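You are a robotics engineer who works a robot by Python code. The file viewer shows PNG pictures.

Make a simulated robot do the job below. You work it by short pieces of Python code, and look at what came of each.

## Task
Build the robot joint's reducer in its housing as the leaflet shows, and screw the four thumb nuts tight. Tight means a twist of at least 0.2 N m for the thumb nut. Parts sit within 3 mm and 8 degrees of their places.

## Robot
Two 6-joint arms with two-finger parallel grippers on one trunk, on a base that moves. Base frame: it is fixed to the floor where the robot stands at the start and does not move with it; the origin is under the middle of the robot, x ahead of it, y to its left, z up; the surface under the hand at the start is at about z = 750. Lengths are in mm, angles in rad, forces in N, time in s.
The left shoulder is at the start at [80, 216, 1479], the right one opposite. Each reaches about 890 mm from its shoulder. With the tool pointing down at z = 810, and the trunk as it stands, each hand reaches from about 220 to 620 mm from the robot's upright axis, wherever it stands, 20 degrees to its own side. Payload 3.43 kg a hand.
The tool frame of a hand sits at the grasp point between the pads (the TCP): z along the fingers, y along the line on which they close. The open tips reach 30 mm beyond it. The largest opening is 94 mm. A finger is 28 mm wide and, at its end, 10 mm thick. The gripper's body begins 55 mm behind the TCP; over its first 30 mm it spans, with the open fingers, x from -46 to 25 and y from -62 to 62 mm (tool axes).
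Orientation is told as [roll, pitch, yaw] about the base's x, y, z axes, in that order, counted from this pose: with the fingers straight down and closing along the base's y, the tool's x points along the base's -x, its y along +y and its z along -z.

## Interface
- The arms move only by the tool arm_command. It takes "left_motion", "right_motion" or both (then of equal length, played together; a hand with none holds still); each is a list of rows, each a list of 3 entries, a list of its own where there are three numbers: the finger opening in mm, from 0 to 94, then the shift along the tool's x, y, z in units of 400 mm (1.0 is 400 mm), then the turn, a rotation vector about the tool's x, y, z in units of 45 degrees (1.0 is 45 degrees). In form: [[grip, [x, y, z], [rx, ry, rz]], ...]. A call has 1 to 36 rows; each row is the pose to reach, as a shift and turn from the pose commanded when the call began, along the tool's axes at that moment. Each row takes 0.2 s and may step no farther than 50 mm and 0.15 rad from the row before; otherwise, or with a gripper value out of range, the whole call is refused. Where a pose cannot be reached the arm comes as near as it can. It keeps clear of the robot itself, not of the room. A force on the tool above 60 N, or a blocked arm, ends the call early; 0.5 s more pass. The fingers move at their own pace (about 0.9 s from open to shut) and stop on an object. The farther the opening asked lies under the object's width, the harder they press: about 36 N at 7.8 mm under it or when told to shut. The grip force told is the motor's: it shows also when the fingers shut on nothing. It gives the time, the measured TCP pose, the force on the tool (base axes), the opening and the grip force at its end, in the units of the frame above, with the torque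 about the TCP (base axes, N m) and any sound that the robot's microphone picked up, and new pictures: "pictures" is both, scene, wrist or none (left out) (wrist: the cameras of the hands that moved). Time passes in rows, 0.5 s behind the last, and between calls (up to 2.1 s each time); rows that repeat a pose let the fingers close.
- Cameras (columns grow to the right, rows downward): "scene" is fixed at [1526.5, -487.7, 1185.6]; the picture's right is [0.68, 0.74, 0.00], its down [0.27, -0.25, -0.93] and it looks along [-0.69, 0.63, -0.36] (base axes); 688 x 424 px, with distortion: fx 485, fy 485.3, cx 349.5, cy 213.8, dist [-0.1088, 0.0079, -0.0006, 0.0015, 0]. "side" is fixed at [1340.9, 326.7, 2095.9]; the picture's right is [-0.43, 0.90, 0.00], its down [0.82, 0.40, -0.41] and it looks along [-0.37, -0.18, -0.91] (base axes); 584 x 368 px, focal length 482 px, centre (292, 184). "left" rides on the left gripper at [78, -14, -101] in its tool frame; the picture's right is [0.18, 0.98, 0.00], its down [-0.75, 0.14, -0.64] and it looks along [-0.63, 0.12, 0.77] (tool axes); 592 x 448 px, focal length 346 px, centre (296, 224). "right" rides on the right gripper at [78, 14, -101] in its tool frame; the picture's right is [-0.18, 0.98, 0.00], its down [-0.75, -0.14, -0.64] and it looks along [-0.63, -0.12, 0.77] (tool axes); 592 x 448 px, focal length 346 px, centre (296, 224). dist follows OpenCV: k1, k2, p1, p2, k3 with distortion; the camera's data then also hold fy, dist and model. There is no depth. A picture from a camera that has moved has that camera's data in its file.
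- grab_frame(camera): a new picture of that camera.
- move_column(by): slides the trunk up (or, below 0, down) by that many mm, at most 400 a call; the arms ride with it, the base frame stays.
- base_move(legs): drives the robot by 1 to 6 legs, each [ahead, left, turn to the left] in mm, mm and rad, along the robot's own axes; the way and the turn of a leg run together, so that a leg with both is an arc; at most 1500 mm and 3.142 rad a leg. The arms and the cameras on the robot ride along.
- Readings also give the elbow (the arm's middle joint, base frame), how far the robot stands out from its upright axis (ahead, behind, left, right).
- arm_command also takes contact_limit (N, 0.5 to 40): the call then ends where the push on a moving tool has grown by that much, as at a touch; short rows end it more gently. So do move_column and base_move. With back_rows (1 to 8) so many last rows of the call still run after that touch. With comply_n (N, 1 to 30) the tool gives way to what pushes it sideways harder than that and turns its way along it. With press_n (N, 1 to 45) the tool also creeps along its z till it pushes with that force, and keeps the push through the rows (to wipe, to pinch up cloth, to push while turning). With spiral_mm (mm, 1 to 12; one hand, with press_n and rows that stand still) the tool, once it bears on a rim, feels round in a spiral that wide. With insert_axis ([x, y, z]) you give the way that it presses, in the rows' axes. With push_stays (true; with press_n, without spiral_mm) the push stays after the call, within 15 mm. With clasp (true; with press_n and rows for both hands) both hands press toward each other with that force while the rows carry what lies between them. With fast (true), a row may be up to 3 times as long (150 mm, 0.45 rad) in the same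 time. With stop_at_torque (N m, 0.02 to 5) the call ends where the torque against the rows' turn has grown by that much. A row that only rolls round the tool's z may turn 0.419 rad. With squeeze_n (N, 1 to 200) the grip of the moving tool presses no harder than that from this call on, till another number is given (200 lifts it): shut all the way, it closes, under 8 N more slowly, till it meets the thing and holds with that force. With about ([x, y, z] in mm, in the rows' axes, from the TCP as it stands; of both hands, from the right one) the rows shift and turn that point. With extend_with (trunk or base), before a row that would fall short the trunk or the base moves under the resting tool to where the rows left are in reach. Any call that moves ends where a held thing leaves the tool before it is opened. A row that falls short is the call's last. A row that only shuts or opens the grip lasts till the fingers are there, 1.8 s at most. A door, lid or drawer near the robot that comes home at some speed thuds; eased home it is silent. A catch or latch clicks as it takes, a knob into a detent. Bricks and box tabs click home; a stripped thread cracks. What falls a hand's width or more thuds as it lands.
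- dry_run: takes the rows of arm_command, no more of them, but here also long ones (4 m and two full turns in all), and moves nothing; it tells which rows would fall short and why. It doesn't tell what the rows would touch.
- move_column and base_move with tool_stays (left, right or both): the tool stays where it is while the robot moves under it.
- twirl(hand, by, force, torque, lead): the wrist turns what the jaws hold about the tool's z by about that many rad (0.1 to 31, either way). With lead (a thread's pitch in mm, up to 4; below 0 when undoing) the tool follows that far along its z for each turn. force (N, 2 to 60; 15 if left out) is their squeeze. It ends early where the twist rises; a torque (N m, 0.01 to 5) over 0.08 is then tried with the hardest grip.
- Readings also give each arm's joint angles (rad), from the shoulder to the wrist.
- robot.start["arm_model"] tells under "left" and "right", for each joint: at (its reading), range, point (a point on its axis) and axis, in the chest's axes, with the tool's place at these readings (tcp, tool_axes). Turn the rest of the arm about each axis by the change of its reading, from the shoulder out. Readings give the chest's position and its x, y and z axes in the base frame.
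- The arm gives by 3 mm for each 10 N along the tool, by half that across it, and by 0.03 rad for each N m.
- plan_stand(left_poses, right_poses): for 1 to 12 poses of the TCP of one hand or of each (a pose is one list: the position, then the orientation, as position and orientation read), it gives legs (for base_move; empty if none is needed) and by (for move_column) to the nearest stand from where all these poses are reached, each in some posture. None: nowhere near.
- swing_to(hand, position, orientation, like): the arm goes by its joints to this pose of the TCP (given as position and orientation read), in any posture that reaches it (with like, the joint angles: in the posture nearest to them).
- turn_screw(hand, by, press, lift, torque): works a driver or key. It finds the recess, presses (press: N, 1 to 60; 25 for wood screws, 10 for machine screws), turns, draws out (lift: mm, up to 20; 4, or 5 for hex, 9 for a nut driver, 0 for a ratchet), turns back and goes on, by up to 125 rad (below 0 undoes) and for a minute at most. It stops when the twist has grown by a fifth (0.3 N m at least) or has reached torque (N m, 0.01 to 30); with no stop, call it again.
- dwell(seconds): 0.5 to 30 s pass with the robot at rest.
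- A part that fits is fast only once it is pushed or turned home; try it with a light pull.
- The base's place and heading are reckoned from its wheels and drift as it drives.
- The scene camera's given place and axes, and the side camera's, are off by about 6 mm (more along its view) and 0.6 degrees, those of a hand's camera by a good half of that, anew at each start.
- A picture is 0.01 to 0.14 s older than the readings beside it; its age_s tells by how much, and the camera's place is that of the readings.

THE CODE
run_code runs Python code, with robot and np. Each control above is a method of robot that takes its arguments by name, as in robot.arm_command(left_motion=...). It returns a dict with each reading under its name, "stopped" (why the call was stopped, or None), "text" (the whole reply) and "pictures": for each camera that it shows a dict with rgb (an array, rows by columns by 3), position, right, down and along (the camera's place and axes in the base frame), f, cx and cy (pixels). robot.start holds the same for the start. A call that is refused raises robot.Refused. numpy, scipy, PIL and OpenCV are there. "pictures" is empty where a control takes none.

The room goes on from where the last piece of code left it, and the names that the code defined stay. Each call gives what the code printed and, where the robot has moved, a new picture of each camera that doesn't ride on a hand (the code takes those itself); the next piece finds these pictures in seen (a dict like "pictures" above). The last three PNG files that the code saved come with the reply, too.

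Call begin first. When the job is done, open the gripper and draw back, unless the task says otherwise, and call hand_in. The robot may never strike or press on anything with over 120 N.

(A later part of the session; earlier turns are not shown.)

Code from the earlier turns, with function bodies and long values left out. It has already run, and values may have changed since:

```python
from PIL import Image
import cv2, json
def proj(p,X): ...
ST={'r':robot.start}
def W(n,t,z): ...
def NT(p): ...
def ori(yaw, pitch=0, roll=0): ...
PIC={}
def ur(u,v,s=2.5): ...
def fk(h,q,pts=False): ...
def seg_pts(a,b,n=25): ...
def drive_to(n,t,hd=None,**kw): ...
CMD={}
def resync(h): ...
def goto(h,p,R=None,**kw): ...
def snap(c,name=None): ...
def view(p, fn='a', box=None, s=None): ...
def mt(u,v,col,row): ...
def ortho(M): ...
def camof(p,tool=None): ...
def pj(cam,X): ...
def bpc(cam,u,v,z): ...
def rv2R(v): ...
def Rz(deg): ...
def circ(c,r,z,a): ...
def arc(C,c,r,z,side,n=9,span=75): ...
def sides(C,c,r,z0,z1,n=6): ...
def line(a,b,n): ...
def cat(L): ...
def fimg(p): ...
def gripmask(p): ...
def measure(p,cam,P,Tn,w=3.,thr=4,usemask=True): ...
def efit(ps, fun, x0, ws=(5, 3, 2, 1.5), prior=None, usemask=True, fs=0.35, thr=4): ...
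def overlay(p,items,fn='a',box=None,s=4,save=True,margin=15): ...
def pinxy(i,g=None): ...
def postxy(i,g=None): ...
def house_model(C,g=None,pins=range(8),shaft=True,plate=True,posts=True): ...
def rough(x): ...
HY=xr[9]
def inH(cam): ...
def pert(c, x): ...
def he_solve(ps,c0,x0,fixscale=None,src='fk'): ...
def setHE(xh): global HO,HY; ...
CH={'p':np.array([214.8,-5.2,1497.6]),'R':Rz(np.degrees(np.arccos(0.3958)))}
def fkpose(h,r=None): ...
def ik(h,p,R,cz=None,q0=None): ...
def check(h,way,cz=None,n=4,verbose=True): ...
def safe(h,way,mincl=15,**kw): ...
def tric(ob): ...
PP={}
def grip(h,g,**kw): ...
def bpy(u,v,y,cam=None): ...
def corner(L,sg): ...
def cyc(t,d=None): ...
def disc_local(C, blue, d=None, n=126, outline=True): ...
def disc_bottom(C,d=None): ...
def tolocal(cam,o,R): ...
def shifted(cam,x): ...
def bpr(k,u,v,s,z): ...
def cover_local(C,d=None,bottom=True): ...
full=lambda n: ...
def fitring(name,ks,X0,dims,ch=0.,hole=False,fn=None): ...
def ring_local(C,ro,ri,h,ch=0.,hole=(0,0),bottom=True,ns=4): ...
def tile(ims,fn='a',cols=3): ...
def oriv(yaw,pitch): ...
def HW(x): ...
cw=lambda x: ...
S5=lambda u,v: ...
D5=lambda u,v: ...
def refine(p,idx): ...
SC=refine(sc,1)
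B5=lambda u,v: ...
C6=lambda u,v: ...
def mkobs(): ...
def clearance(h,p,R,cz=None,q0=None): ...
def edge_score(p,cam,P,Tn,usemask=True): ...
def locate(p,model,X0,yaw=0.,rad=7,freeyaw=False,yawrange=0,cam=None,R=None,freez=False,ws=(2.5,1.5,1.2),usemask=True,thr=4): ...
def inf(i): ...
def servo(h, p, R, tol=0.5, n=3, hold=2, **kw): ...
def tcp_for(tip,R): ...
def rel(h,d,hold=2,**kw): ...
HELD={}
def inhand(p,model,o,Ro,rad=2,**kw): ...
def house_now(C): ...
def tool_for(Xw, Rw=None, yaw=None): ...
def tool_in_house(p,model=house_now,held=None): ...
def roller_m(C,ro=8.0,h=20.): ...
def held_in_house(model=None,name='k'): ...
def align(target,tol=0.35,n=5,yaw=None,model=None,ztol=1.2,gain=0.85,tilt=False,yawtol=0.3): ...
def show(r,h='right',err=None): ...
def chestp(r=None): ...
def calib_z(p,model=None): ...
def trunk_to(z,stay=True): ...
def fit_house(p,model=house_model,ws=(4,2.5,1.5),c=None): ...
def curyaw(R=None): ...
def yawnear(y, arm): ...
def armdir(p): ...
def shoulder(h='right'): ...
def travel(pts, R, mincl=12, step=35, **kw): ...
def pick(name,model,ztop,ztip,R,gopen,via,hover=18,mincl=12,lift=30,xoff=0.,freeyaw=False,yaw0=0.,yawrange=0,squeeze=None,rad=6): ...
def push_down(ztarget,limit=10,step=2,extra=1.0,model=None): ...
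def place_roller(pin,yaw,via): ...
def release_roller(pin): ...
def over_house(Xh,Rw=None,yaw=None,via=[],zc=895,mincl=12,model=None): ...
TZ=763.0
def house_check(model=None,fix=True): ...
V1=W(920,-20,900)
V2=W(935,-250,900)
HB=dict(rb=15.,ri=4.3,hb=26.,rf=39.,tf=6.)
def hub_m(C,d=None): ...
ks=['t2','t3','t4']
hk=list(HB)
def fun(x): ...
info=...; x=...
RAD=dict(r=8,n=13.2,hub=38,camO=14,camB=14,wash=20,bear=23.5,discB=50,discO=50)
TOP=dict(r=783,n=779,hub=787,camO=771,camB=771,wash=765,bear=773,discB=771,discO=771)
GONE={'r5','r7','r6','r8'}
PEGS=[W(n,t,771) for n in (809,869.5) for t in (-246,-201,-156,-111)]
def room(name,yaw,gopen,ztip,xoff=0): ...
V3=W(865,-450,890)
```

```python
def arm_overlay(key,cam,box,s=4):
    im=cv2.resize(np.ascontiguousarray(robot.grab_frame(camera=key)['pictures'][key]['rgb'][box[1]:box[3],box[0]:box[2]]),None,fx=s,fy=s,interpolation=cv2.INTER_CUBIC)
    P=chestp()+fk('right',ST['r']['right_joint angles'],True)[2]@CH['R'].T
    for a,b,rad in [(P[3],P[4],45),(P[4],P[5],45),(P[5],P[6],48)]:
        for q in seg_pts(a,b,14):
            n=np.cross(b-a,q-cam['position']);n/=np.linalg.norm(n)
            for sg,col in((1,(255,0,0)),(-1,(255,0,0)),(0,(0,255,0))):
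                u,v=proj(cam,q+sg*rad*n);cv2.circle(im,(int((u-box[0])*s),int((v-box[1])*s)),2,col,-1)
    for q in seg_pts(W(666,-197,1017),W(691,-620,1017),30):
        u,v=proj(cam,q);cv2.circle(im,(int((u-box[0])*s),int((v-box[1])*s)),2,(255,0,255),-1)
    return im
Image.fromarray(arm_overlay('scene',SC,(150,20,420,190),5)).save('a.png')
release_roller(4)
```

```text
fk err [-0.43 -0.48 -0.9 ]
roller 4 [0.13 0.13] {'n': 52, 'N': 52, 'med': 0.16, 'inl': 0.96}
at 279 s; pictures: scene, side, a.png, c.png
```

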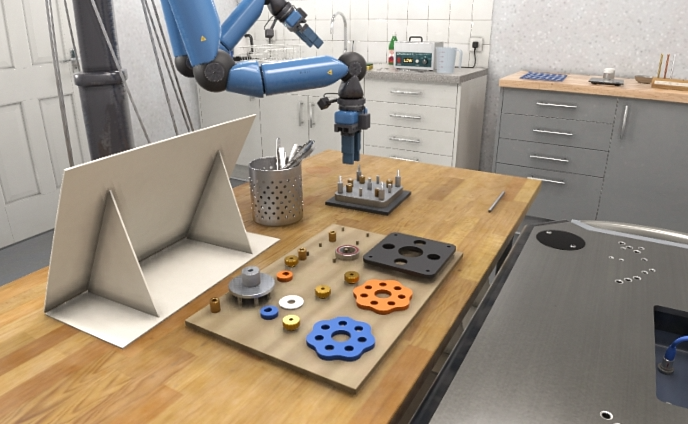

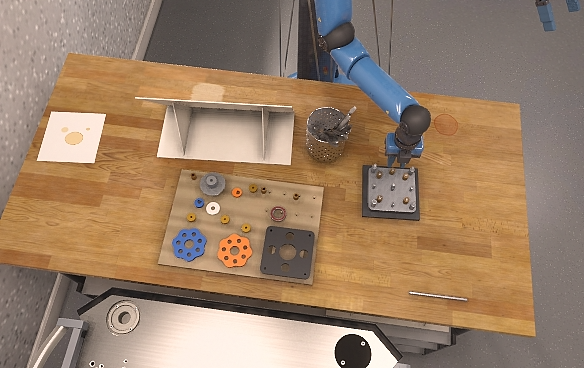

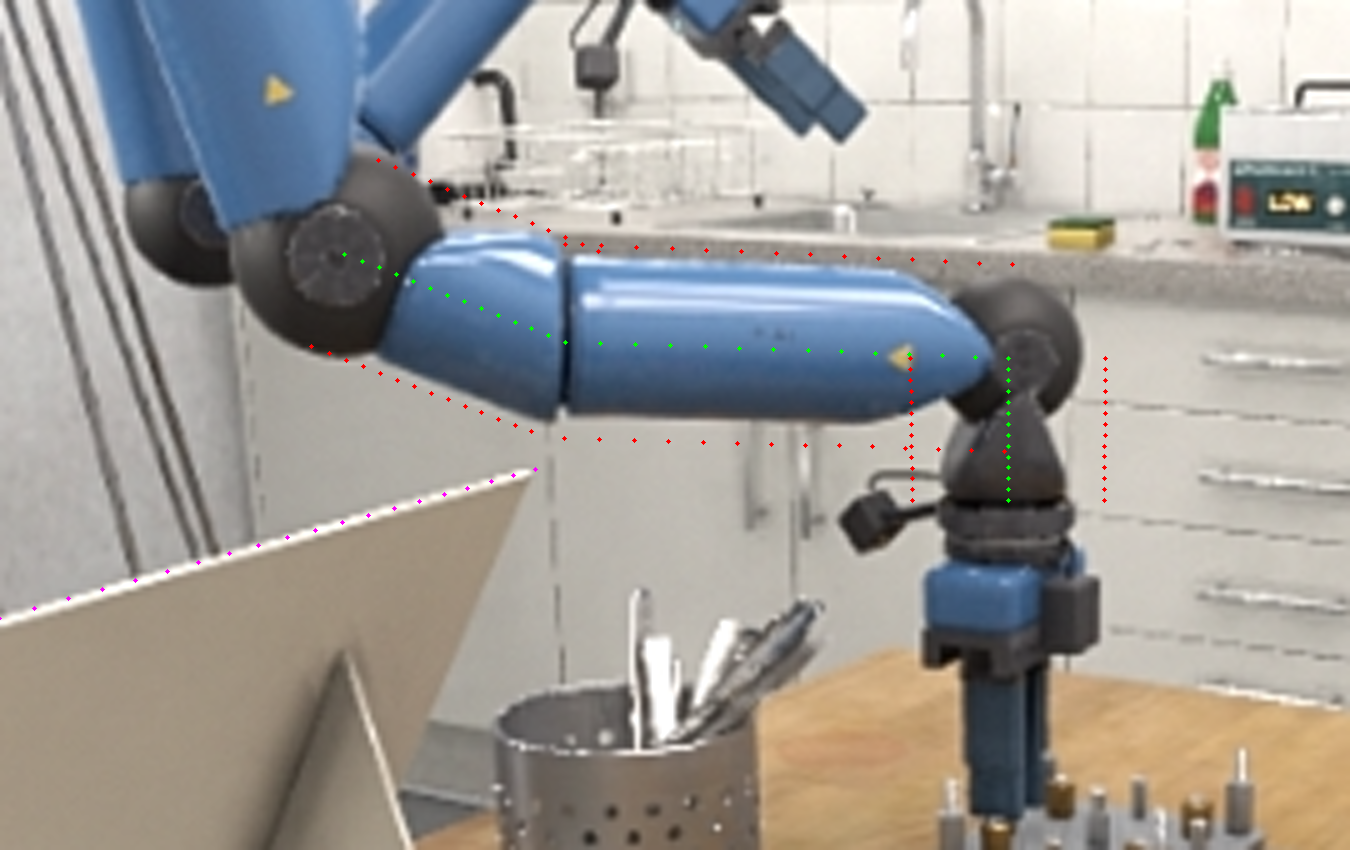

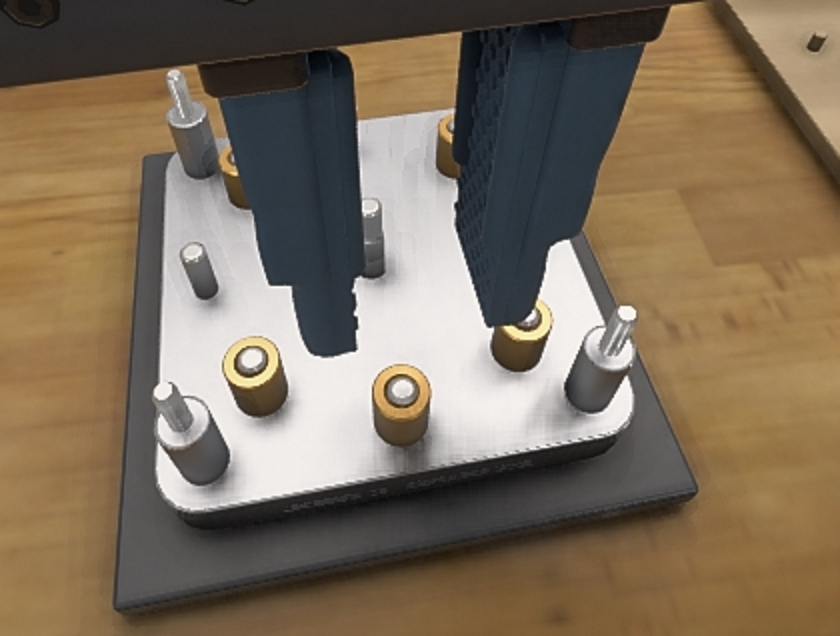

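```python
trunk_to(1473);calib_z(snap('right','k'))
V1=W(890,-20,900);V2=W(900,-250,900);V3=W(835,-460,890)
print(room('r1',-88,26,774,-2))
pick('r1',roller_m,TZ+20,TZ+11,ori(-88),26,[V1,V2,V3],xoff=-2,hover=15,mincl=8);GONE.add('r1')
r=safe('right',[(CMD['right'][0]+W(15,0,45),None)],mincl=8,quiet=True)
X=place_roller(2,HY-90,[V3,V2,V1])
```

```text
trunk 1472.0 1471.1 None [710.2 111.8 877.6]
calib [-0.05  0.08 -2.03] {'n': 270, 'N': 394, 'med': 0.23, 'inl': 0.86}
(18.2, 'hub')
r1 [ 792.9 -479.9  783. ] -0.0 {'n': 41, 'N': 52, 'med': 0.23, 'inl': 0.95}
 before grip [ 1.02 -0.29 19.89] {'n': 40, 'N': 52, 'med': 0.25, 'inl': 0.88}
 width 14.3 35.6 [0.0, 0.6, 0.4]
 in hand [ 0.3   0.52 20.  ] {'n': 32, 'N': 52, 'med': 0.21, 'inl': 0.91} 14.3
 house check [-1.3 -0.5  2.4] {'n': 266, 'N': 394, 'med': 0.23, 'inl': 0.88}
  e [ 0.86  0.72 -3.79] eyaw 0.00 tilt [-0.11  0.09] {'n': 220, 'N': 394, 'med': 0.25, 'inl': 0.83}
  e [ 0.83  0.65 -0.06] eyaw 0.00 tilt [-0.1   0.15] {'n': 221, 'N': 394, 'med': 0.25, 'inl': 0.81}
  e [-0.59 -0.32  0.35] eyaw 0.00 tilt [-0.1   0.13] {'n': 207, 'N': 394, 'med': 0.23, 'inl': 0.86}
  e [ 0.35  0.19 -0.1 ] eyaw 0.00 tilt [-0.18  0.09] {'n': 215, 'N': 394, 'med': 0.26, 'inl': 0.84}
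right NT [757.8 172.3 822.7] rpy [  0.2   0.4 -68.2] F(H) [ 1.5 -0.9  3.6] Tq [0.01, -0.01, -0.03] w 14.3 g 36.2 {}
 now [ 0.35 56.07 22.33] {'n': 177, 'N': 394, 'med': 0.25, 'inl': 0.86}
at 305 s; pictures: scene, side, a.png, b.png
```

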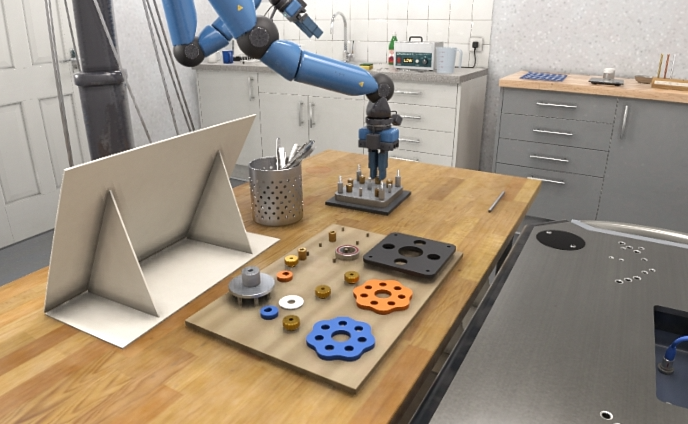

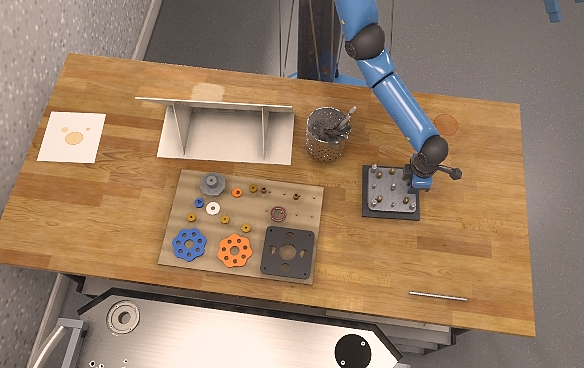

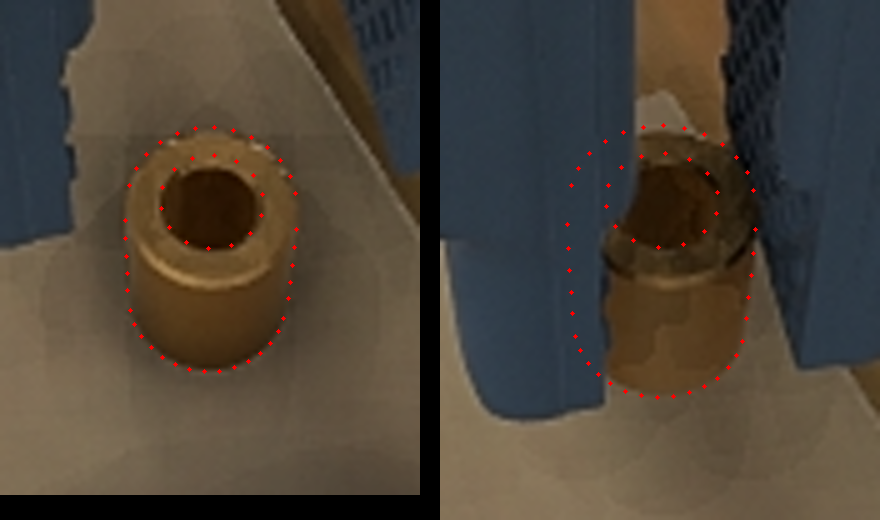

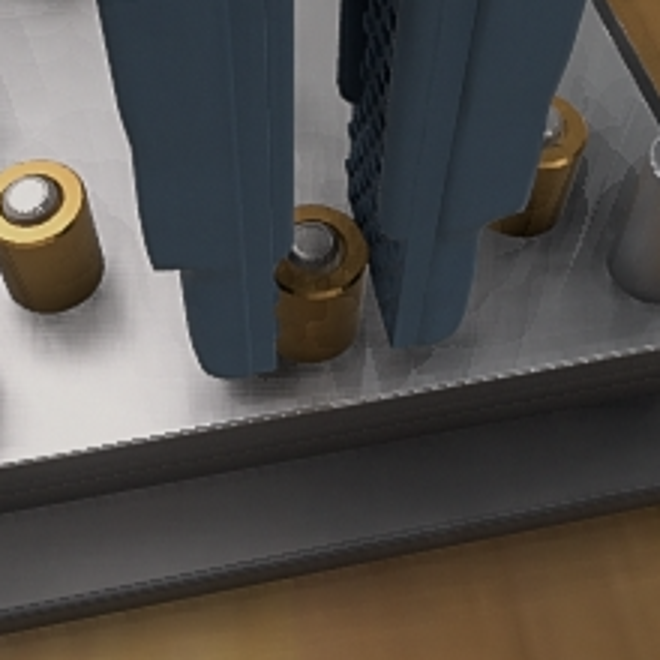

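```python
release_roller(2)
trunk_to(1505);calib_z(snap('right','k'))
for nm,yaws in (('r4',(-72,-30,18)),('r3',(-72,-57,-42,108,123))):
  for y in yaws:
    o=[]
    for pt in (-15,-8,0,8,15):
        R=ori(y,pt);e,c,q=clearance('right',tcp_for([*PP[nm][:2],774.5],R),R,q0=[1,.3,0,.9,0,-1,np.radians(0-y)]);o.append((pt,min(c.values()),float(e)))
    print(nm,y,room(nm,y,26,771),room(nm,y,26,774),o)
```

```text
fk err [-0.7  -0.03  0.5 ]
roller 2 [-0.06 -0.13] {'n': 52, 'N': 52, 'med': 0.17, 'inl': 0.96}
trunk 1505.7 1506.4 None [758.4 171.6 877.4]
calib [-0.91  0.02 -1.22] {'n': 275, 'N': 393, 'med': 0.24, 'inl': 0.88}
r4 -72 (-2.3, 'peg') (25.6, 'bear') [(-15, 3, 0.0), (-8, 5, 0.0), (0, 14, 0.0), (8, 29, 0.0), (15, 44, 0.0)]
r4 -30 (4.3, 'peg') (37.0, 'bear') [(-15, 37, 0.0), (-8, 20, 0.0), (0, 14, 0.0), (8, 18, 0.0), (15, 26, 0.0)]
r4 18 (-3.0, 'peg') (29.0, 'bear') [(-15, 73, 0.0), (-8, 34, 0.0), (0, 14, 0.0), (8, 1, 0.0), (15, -7, 0.0)]
r3 -72 (5.1, 'peg') (6.9, 'n1') [(-15, 7, 0.0), (-8, 5, 0.0), (0, 2, 0.0), (8, 0, 0.0), (15, -2, 0.0)]
r3 -57 (0.9, 'peg') (4.3, 'n1') [(-15, 21, 0.0), (-8, 10, 0.0), (0, 2, 0.0), (8, -5, 0.0), (15, -11, 0.0)]
r3 -42 (-2.3, 'peg') (1.1, 'n1') [(-15, 36, 0.0), (-8, 16, 0.0), (0, 2, 0.0), (8, -9, 0.0), (15, -19, 0.0)]
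r3 108 (5.1, 'peg') (6.9, 'n1') [(-15, -2, 0.0), (-8, 0, 0.0), (0, 2, 0.0), (8, 5, 0.0), (15, 7, 0.0)]
r3 123 (0.9, 'peg') (4.3, 'n1') [(-15, -11, 0.0), (-8, -5, 0.0), (0, 2, 0.0), (8, 10, 0.0), (15, 21, 0.0)]
at 309 s; pictures: scene, side, c.png
```

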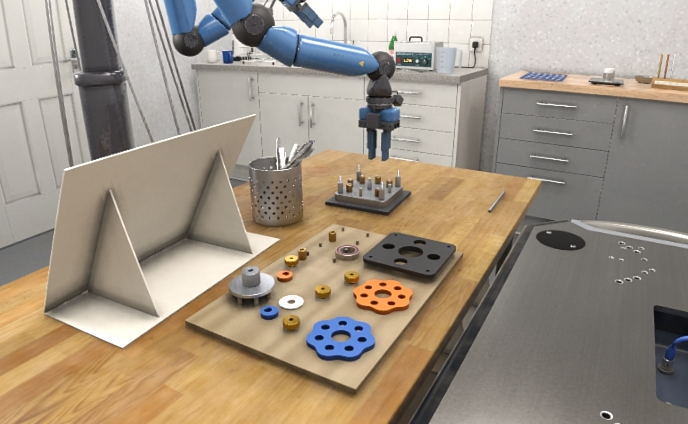

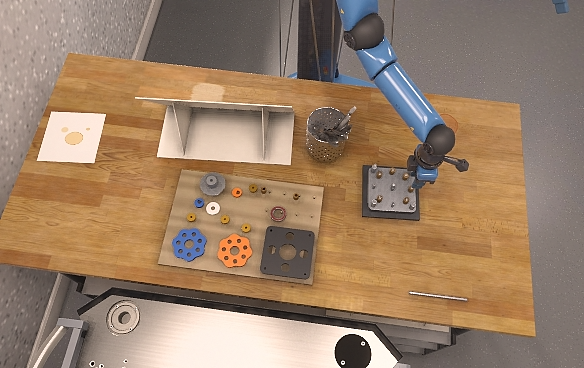

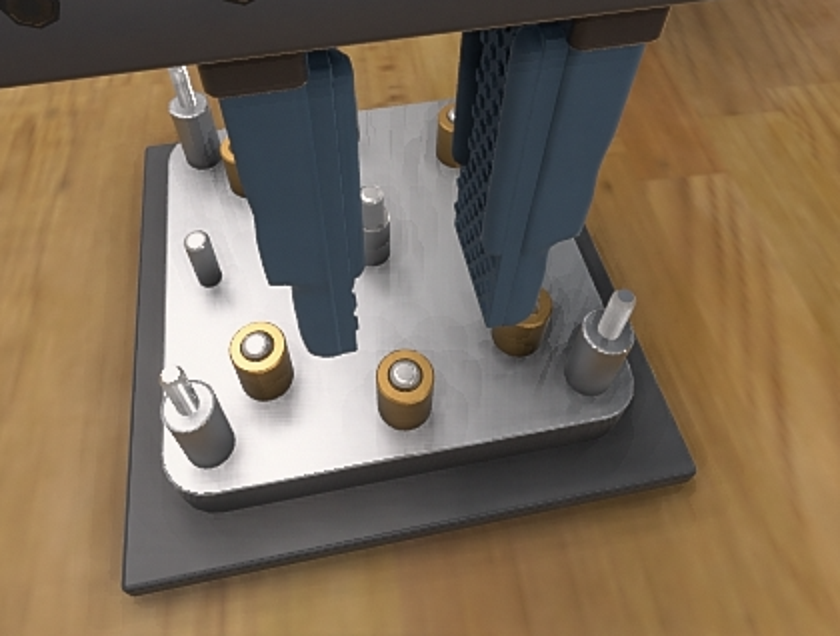

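```python
V1=W(850,-20,900)
pick('r4',roller_m,TZ+20,TZ+11.5,ori(-10,-8),28,[V1],hover=16);GONE.add('r4')
X=place_roller(6,HY+90,[CMD['right'][0]+W(10,0,45),V1])
```

```text
r4 [ 818.5 -165.   783. ] -0.0 {'n': 44, 'N': 52, 'med': 0.21, 'inl': 0.93}
 before grip [ 2.41 -0.7  20.21] {'n': 43, 'N': 52, 'med': 0.23, 'inl': 0.91}
 width 14.5 36.0 [-0.8, -0.5, 0.0]
 in hand [ 2.14 -0.07 20.31] {'n': 35, 'N': 52, 'med': 0.31, 'inl': 0.83} 14.5
 house check [-0.4 -0.1  0.1] {'n': 247, 'N': 393, 'med': 0.23, 'inl': 0.85}
  e [ 0.68 -0.48 -5.41] eyaw 0.00 tilt [-0.01  0.02] {'n': 204, 'N': 393, 'med': 0.22, 'inl': 0.83}
  e [ 0.17  0.31 -0.07] eyaw 0.00 tilt [0.23 0.06] {'n': 186, 'N': 393, 'med': 0.24, 'inl': 0.84}
right NT [764.3  66.2 820.2] rpy [  0.5   8.  112. ] F(H) [-1.9 -0.7  0.1] Tq [0.0, 0.02, -0.04] w 14.5 g 36.3 {}
 now [  0.25 -54.71  19.79] {'n': 160, 'N': 393, 'med': 0.22, 'inl': 0.84}
at 327 s; pictures: scene, side, a.png, b.png
```

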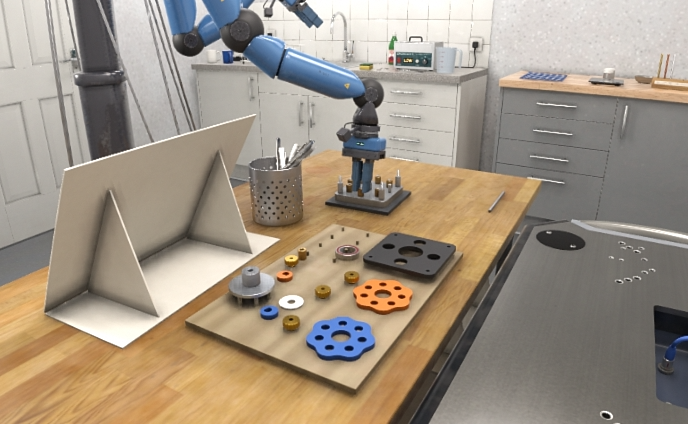

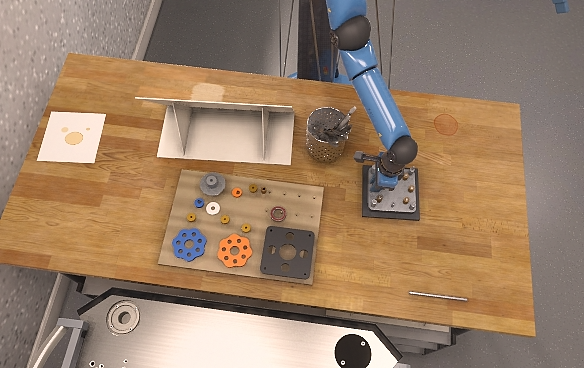

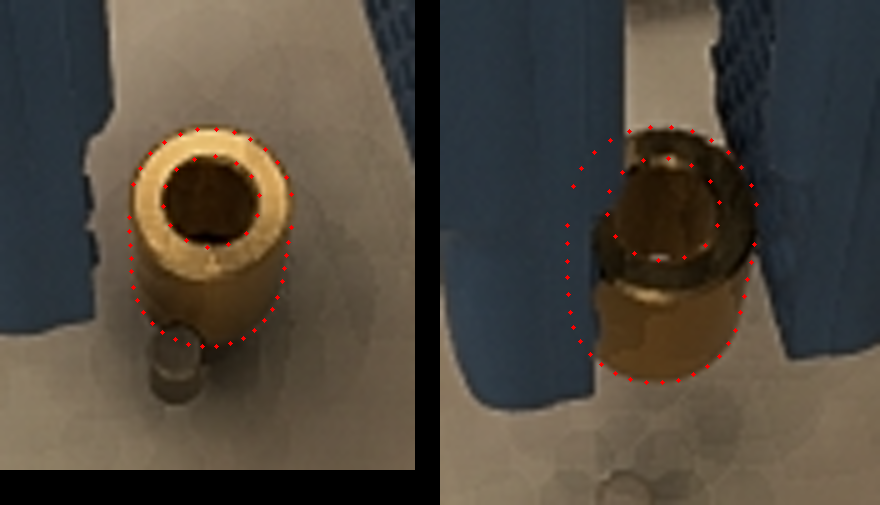

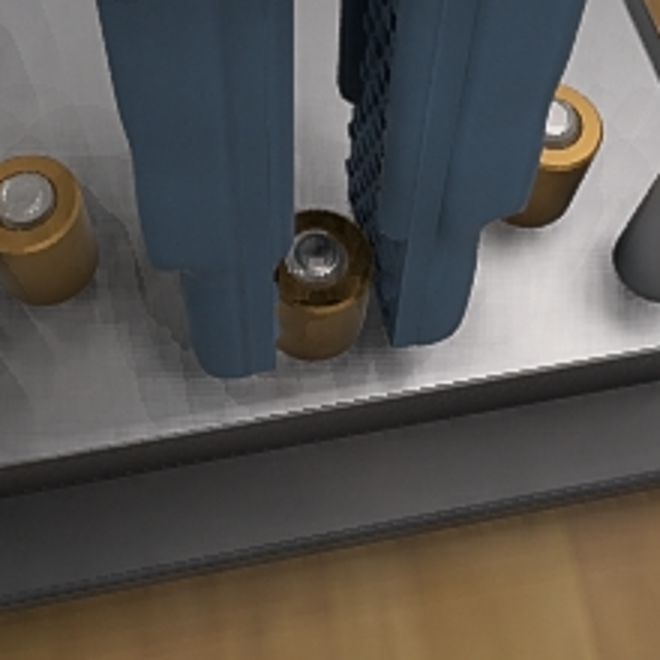

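```python
release_roller(6)
print(room('r3',-52,26,773,5))
V2=W(850,-240,895)
pick('r3',roller_m,TZ+20,TZ+11.5,ori(-52,-13),26,[V1,V2],hover=16,xoff=5);GONE.add('r3')
X=place_roller(0,HY+160,[CMD['right'][0]+W(15,0,45),V2,V1])
```

```text
fk err [ 0.11 -0.37  0.53]
roller 6 [0.26 0.28] {'n': 50, 'N': 52, 'med': 0.13, 'inl': 0.88}
(8.4, 'n1')
r3 [ 810.3 -263.3  783. ] 0.0 {'n': 45, 'N': 52, 'med': 0.2, 'inl': 0.91}
 before grip [-1.8  -0.98 20.67] {'n': 46, 'N': 52, 'med': 0.16, 'inl': 0.96}
 width 15.0 35.9 [-0.2, 1.0, 0.3]
 in hand [-2.1   0.05 20.75] {'n': 30, 'N': 52, 'med': 0.25, 'inl': 0.87} 15.0
 house check [ 0.3 -0.5 -0. ] {'n': 252, 'N': 392, 'med': 0.24, 'inl': 0.9}
  e [ 1.39  0.86 -5.3 ] eyaw 0.00 tilt [-0.48  0.04] {'n': 187, 'N': 392, 'med': 0.24, 'inl': 0.89}
  e [-0.14 -1.28 -0.03] eyaw 0.00 tilt [-0.33 -0.03] {'n': 164, 'N': 392, 'med': 0.26, 'inl': 0.84}
  e [-0.47 -0.16  0.1 ] eyaw 0.00 tilt [-0.38  0.07] {'n': 168, 'N': 392, 'med': 0.23, 'inl': 0.88}
right NT [813.8 120.7 821.3] rpy [  -0.3   13.3 -178.3] F(H) [-0.8 -2.7  1.8] Tq [-0.14, 0.04, -0.02] w 15.0 g 36.1 {}
 now [54.98  0.04 19.47] {'n': 158, 'N': 392, 'med': 0.24, 'inl': 0.91}
at 353 s; pictures: scene, side, c.png, a.png, b.png
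```

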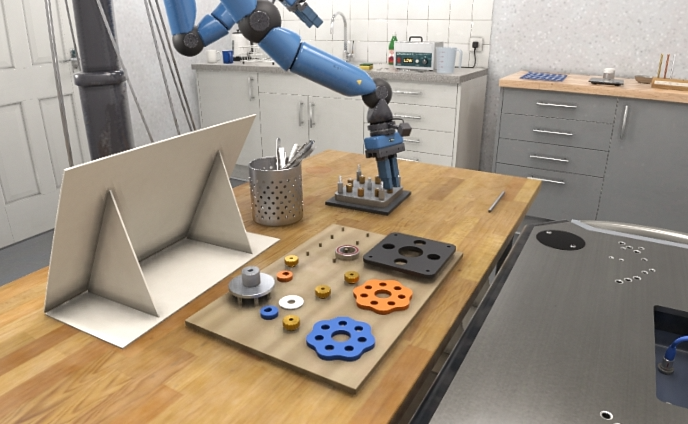

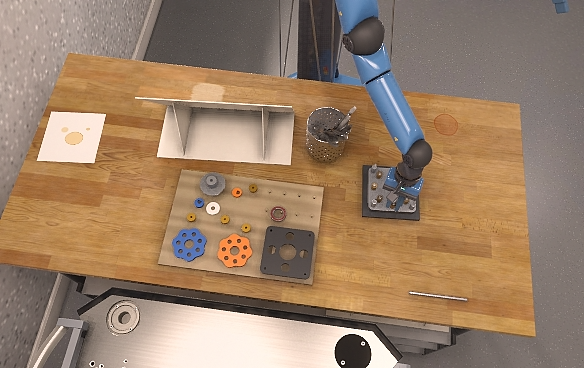

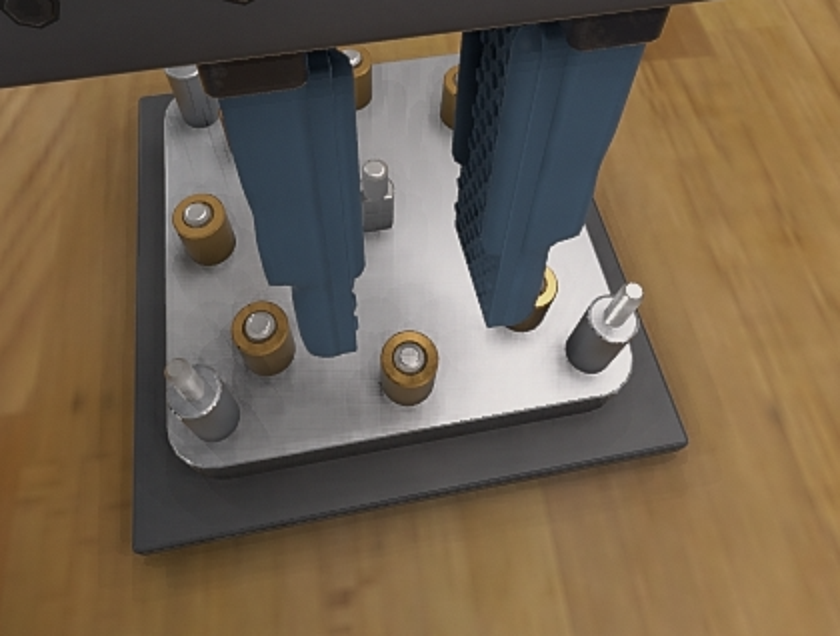

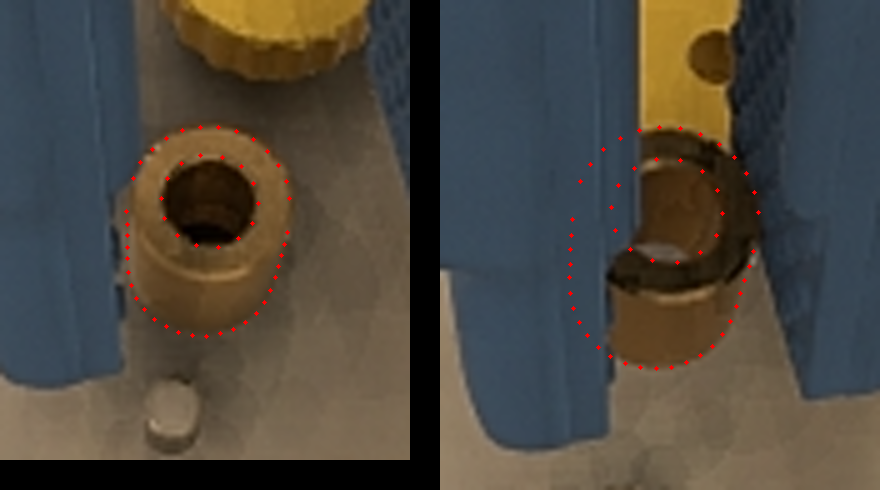

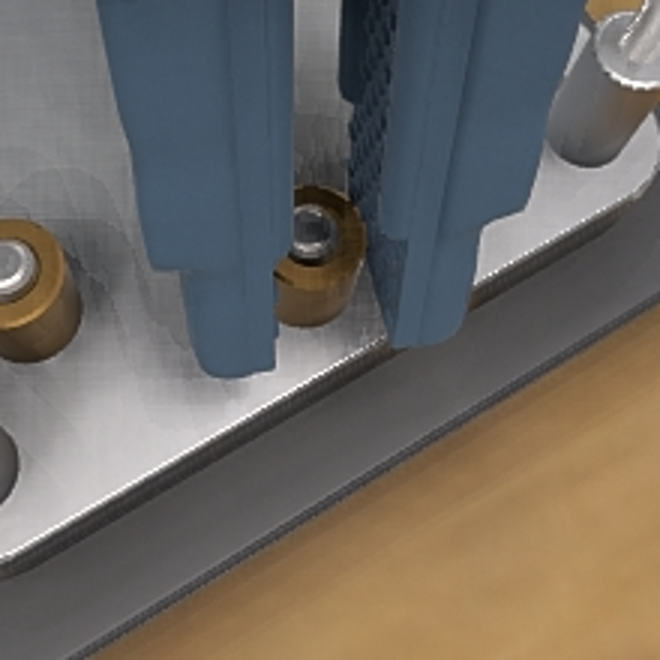

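```python
release_roller(0)
grip('right',60)
sv=[]
for y,pt in [(HY+135,0),(HY+90,0),(HY+45,0),(HY,0)]:
    R=ori(y,pt);travel([HW([0,0,0])+[0,0,88]+R@[12,0,0]],R)
    p=snap('right');cm,info=fit_house(p,house_now);p['cmH']=cm;sv.append(p);print(inf(info))
SH=dict(r1=5.,f=3.9,phi=-90.,h1=19.)
def shaft_m(C,d=None):
    d=d or SH;w=np.sqrt(d['r1']**2-d['f']**2);Rf=Rz(d['phi']);L=[]
    L+=[line(Rf@[d['f'],-w*.8,0],Rf@[d['f'],w*.8,0],7)]
    for s_ in(-1,1): L.append(line(Rf@[d['f'],s_*w,1.5],Rf@[d['f'],s_*w,d['h1']-2],8))
    return cat(L)
def shaft_all(C,d=None):
    d=d or SH;return cat([shaft_m(C,d),circ((0,0),d['r1'],d['h1'],np.radians(d['phi']+np.linspace(45,315,16))),circ((0,0),d['r1'],0,np.radians(d['phi']+np.linspace(45,315,16)))])
tile([overlay(p,[(p['cmH'],*shaft_all(p['cmH'][0]))],save=False,s=8,margin=22) for p in sv],'a',4)
tile([cv2.resize(overlay(p,[(p['cmH'],np.array([[0,0,0.],[0,0,30]]))],save=False,s=8,margin=22),None,fx=1,fy=1) for p in sv],'b',4)
```

```text
fk err [ 0.07  0.29 -0.13]
roller 0 [0.19 0.07] {'n': 48, 'N': 52, 'med': 0.25, 'inl': 0.85}
{'n': 305, 'N': 391, 'med': 0.22, 'inl': 0.86}
{'n': 275, 'N': 391, 'med': 0.28, 'inl': 0.83}
{'n': 309, 'N': 391, 'med': 0.25, 'inl': 0.83}
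{'n': 280, 'N': 391, 'med': 0.29, 'inl': 0.75}
at 364 s; pictures: scene, side, c.png, a.png, b.png
```

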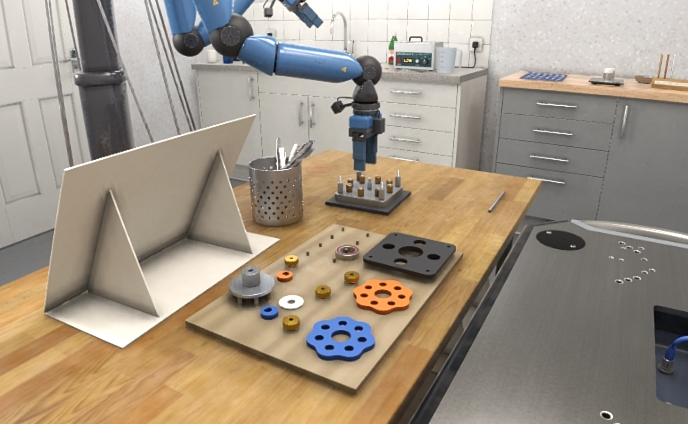

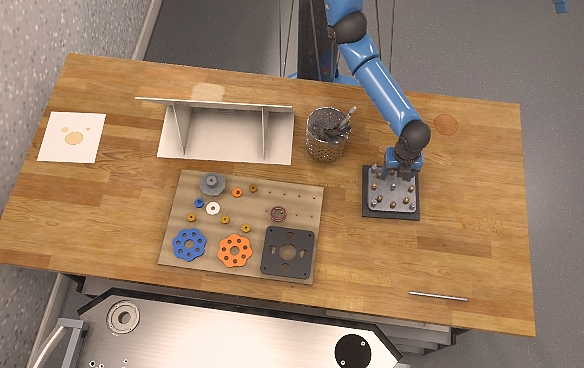

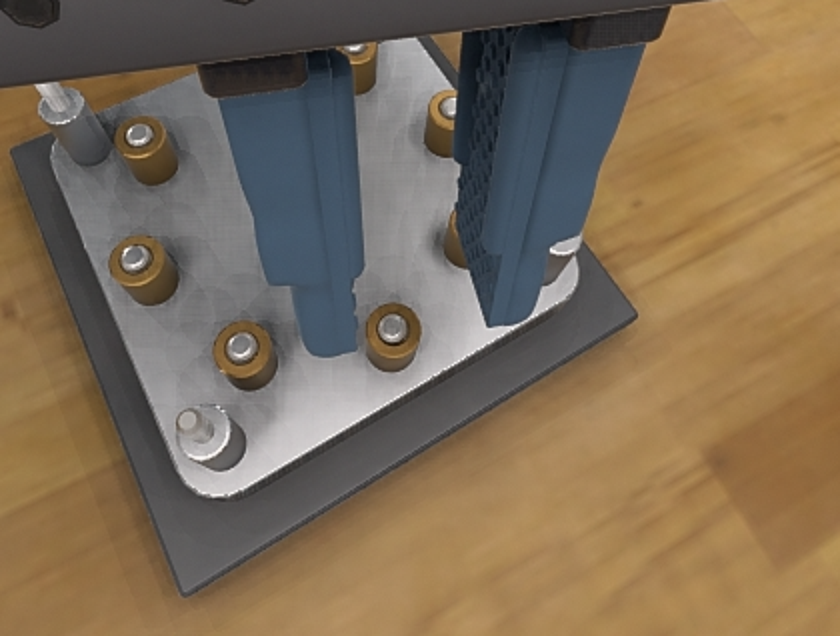

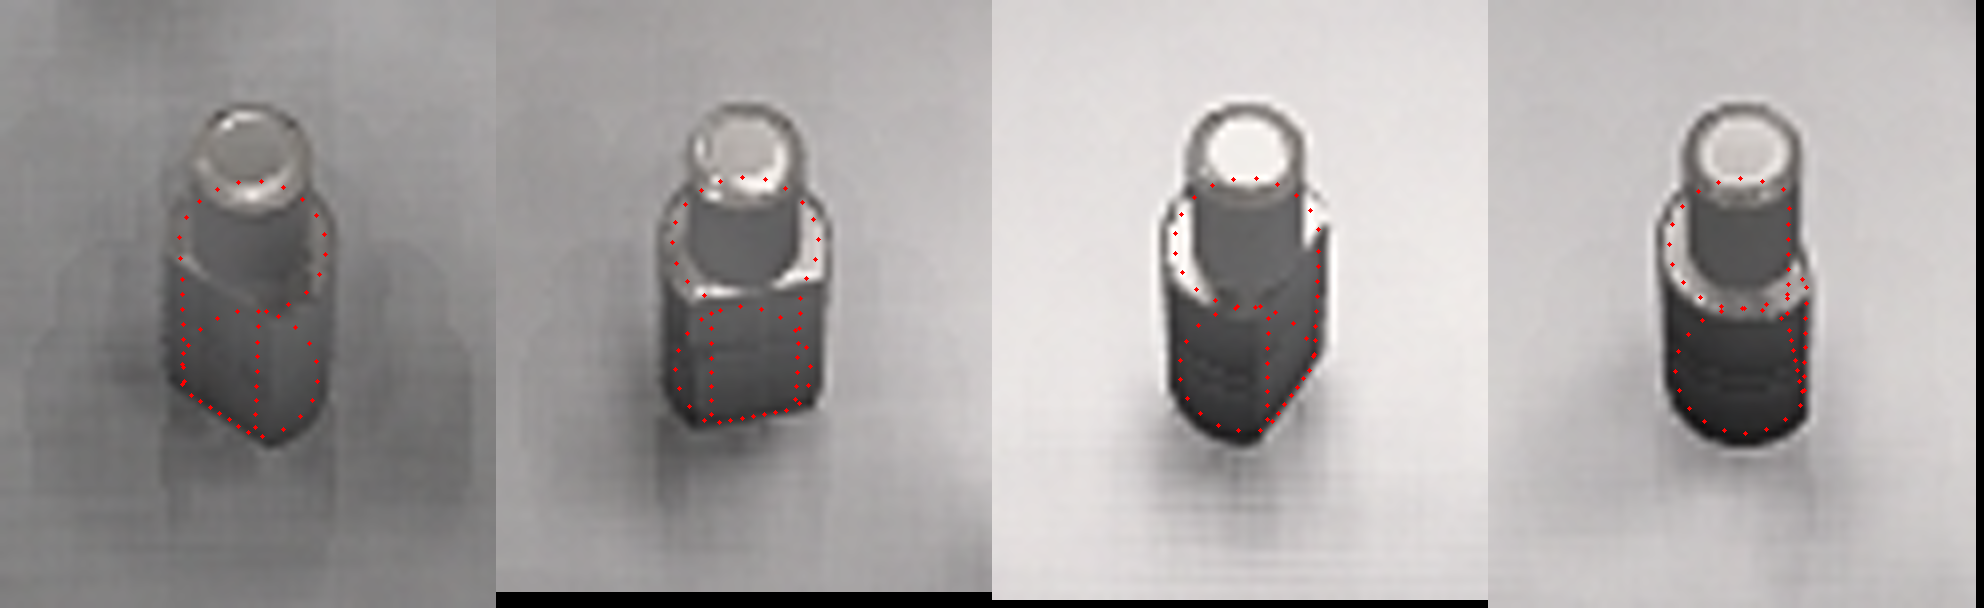

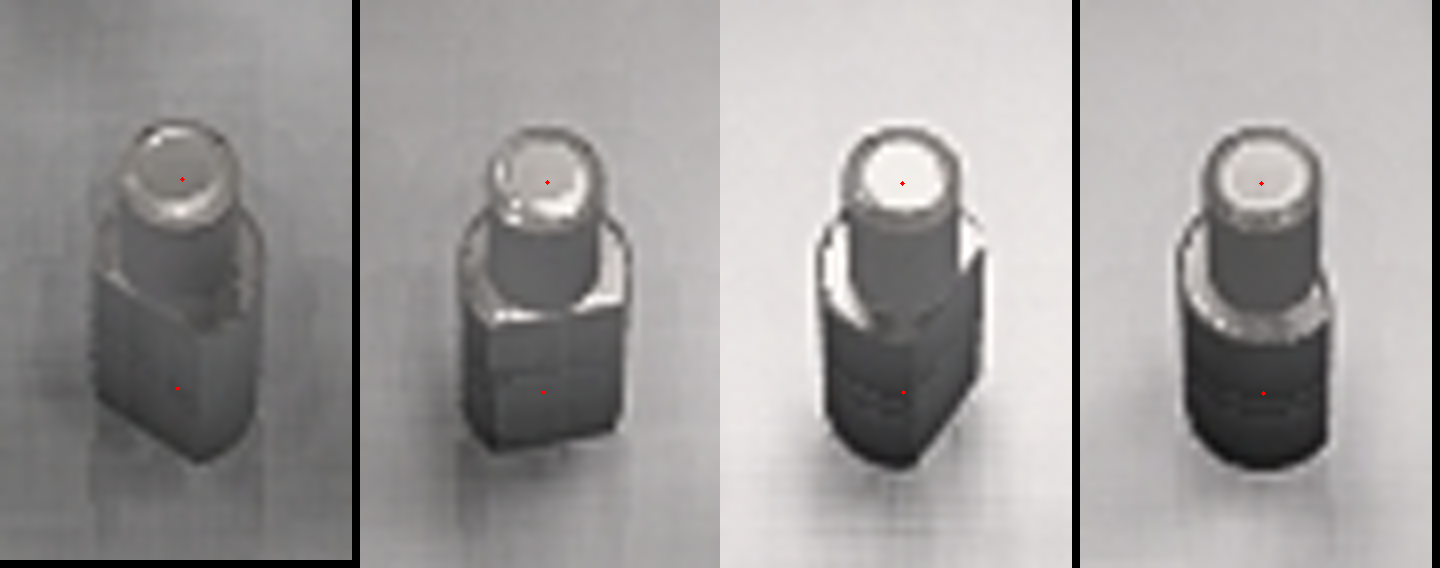

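```python
SH.update(r1=6,f=4.1,h1=18.5)
def shaft_fit(C,d):
    w=np.sqrt(d['r1']**2-d['f']**2);Rf=Rz(d['phi'])
    return cat([line(Rf@[d['f'],-w*.8,0],Rf@[d['f'],w*.8,0],9)])
def fun(x):
    d=dict(SH,f=x[0],phi=x[1]);return [(p['cmH'],*shaft_fit(p['cmH'][0],d)) for p in sv[:3]]
x,info=efit(sv[:3],fun,[4.1,-90],ws=(2,1.5));print(x,info)
tile([overlay(p,[(p['cmH'],*shaft_all(p['cmH'][0]))],save=False,s=8,margin=22) for p in sv],'a',4)
trunk_to(1492);calib_z(snap('right','k'))
V1=W(870,-20,900);V2=W(880,-260,895)
R=ori(-60);X=np.array([*PP['camO'][:2],771])
travel([V1,V2,tcp_for(X+[0,0,50],R)],R,g=50);safe('right',[(tcp_for(X+[0,0,20],R),R)],hold=2)
p=snap('right','co0');view(p,'b',box=(220,220,400,400),s=6)
```

```text
[  4.142 -90.114] {'n': 27, 'N': 27, 'med': 0.15, 'inl': 1.0, 'sd': array([0.065, 1.869])}
trunk 1493.0 1493.9 None [748.6 114.2 869.1]
calib [-0.64 -0.46  0.18] {'n': 283, 'N': 391, 'med': 0.29, 'inl': 0.77}
right NT [ 824.7 -339.9  817.7] rpy [ -0.2   0.3 -59.9] F(H) [ 0.5 -0.6 -0.9] Tq [0.02, 0.01, -0.02] w 49.7 g 0.1 {}
at 369 s; pictures: scene, side, b.png
```

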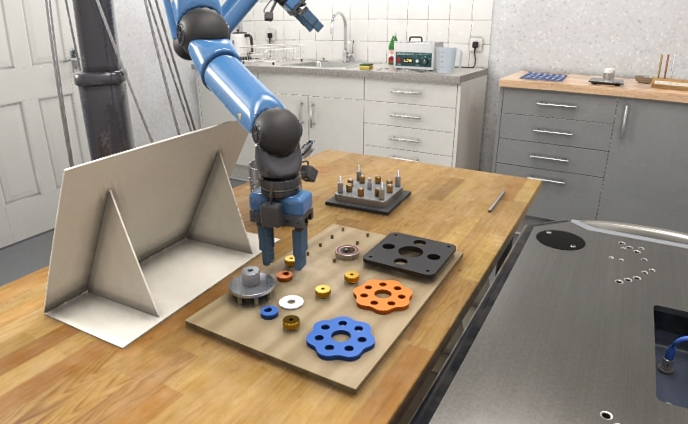

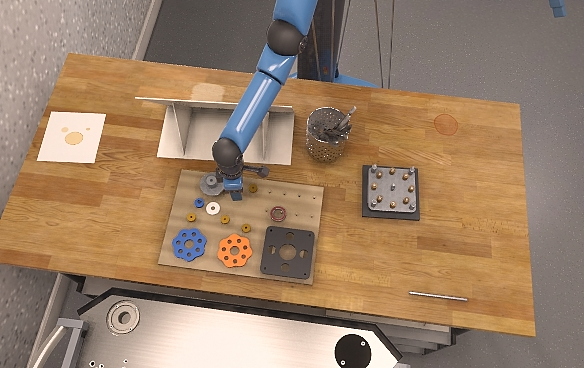

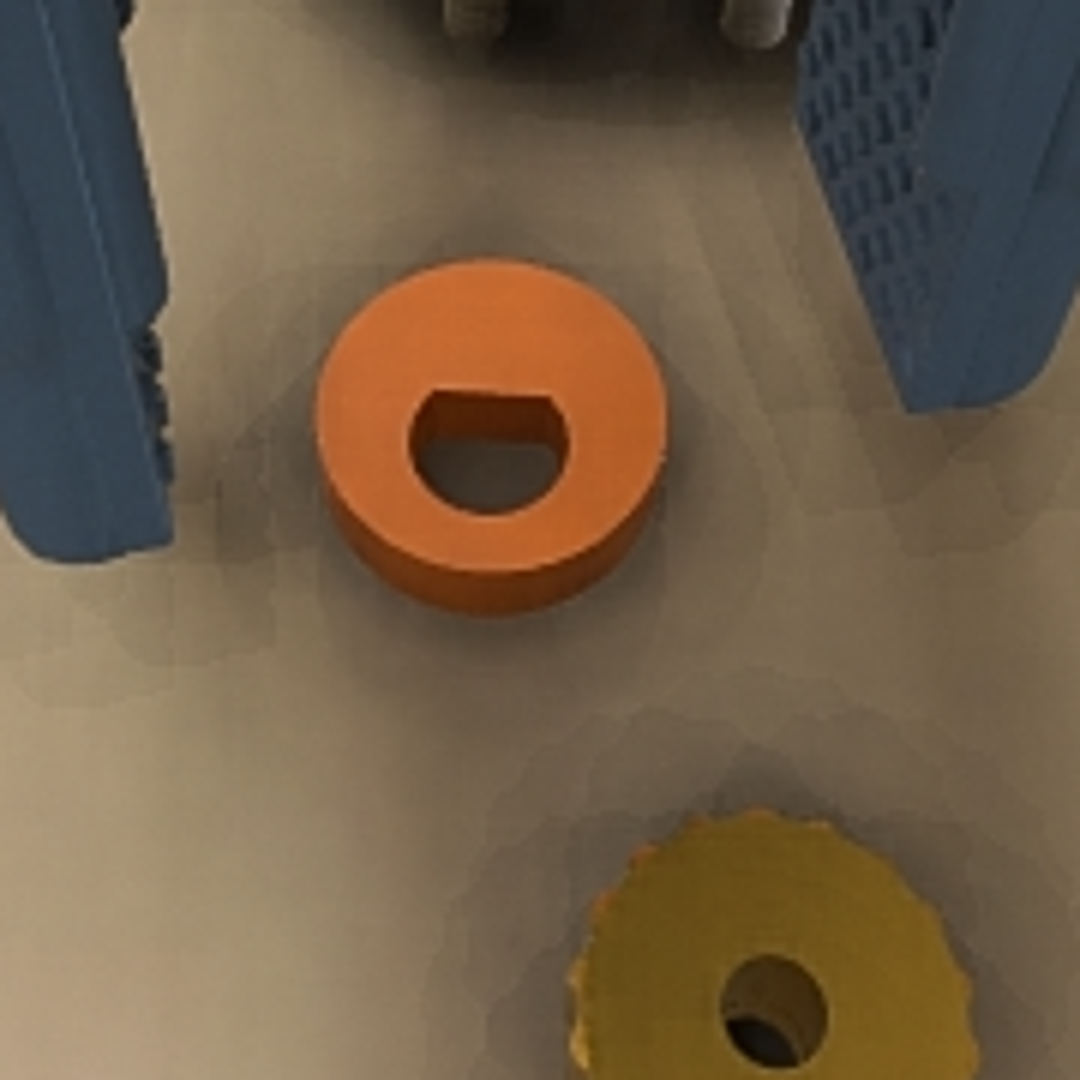

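```python
CM=dict(ro=14.,rh=6.3,f=4.3,th=8.,e=3.)
def cam_model(sg,d=None):
    def m(C):
        dd=d or CM;c=np.array([sg*dd['e'],0]);w=np.sqrt(dd['rh']**2-dd['f']**2)
        return cat([circ(c,dd['ro'],0.,full(40)),arc(C,c,dd['ro'],-dd['th'],'near',15,65),circ((0,0),dd['rh'],0.,np.radians(np.linspace(58,302,20))),line([dd['f'],-w*.75,0],[dd['f'],w*.75,0],10)])
    return m
p=PIC['co0'];Xh=bpc(camof(p),*ur(220+490/6,220+441/6,1),771)
ck=['ro','rh','f','th','e']
def fun(x):
    cm=tolocal(camof(p),x[:3],Rz(x[3]));return [(cm,*cam_model(1,dict(zip(ck,x[4:])))(cm[0]))]
x,info=efit([p],fun,[*Xh,-70,*[CM[k] for k in ck]],ws=(4,2.5,1.5,1.2),prior=lambda x:np.array([(x[2]-771)*10]))
print(NT(x[:3]),x[3],dict(zip(ck,x[4:].round(2))),info)
overlay(p,fun(x),'a',s=12,margin=8)
xc=x.copy()
```

```text
[ 825.636 -339.109  771.   ] -75.08974481680454 {'ro': np.float64(14.07), 'rh': np.float64(6.34), 'f': np.float64(4.42), 'th': np.float64(7.87), 'e': np.float64(3.06)} {'n': 85, 'N': 85, 'med': 0.13, 'inl': 1.0, 'sd': array([0.066, 0.104, 0.04 , 1.327, 0.042, 0.068, 0.139, 0.298, 0.12 ])}
at 369 s; pictures: a.png
```

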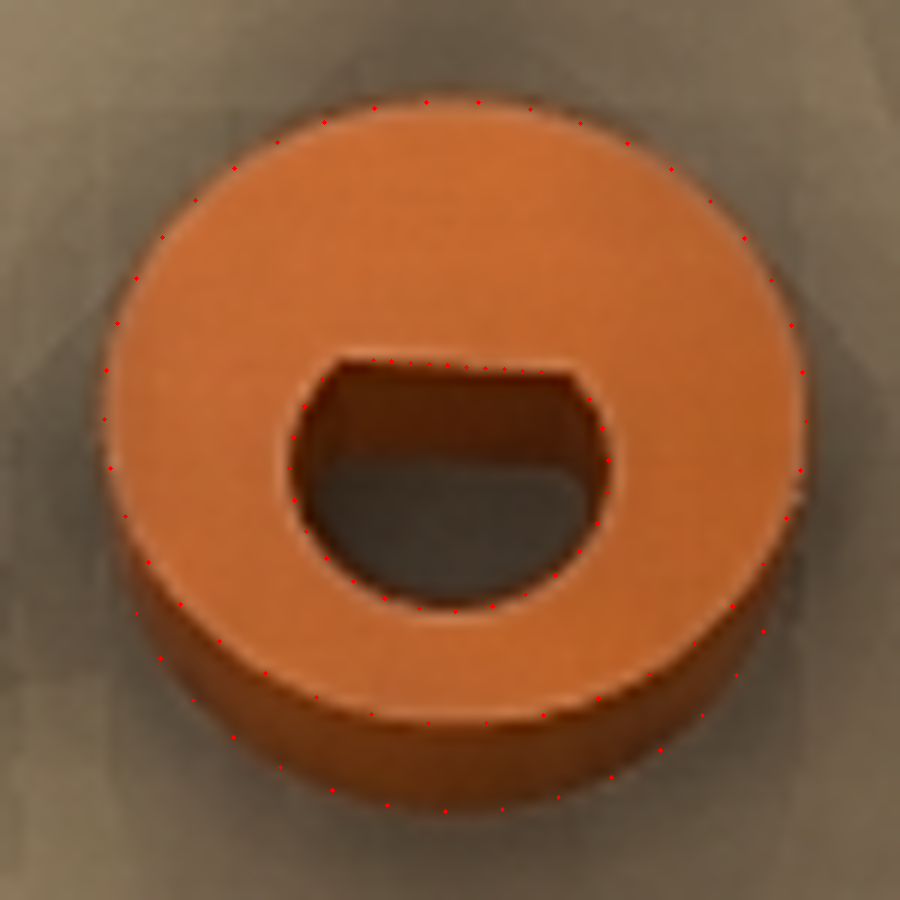

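```python
CM.update(rh=6.33,f=4.38)
PP['camO']=xc[:3].copy();print(room('camO',-75,42,764,-3))
mO=cam_model(1)
pick('camO',mO,TZ+8,TZ+2.2,ori(-75),42,[],hover=16,xoff=-3,freeyaw=True,yaw0=-75,rad=2,mincl=5);GONE.add('camO')
for fz in (False,True):
    o,Ro,i=inhand(PIC['pk2'],mO,HELD['o'],HELD['R'],rad=0,freeyaw=True,freez=fz);print(o,np.degrees(np.arctan2(Ro[1,0],Ro[0,0])),inf(i),i['sd'])
```

```text
(18.1, 'n1')
camO [ 825.3 -338.4  771. ] -74.2 {'n': 83, 'N': 85, 'med': 0.12, 'inl': 1.0}
 before grip [ 3.03  1.27 23.99] {'n': 84, 'N': 85, 'med': 0.12, 'inl': 0.99}
 width 26.0 36.2 [-0.6, -0.3, 0.3]
 in hand [ 2.49 -0.12 23.99] {'n': 62, 'N': 85, 'med': 0.16, 'inl': 0.98} 26.0
[ 2.489 -0.119 23.992] 179.08278158407992 {'n': 62, 'N': 85, 'med': 0.16, 'inl': 0.98} [0.048 0.09  0.013 1.677]
[ 2.809 -0.038 23.445] 179.12927320225322 {'n': 62, 'N': 85, 'med': 0.15, 'inl': 0.98} [0.235 0.113 0.391 1.728]
at 375 s; pictures: scene, side, a.png
```

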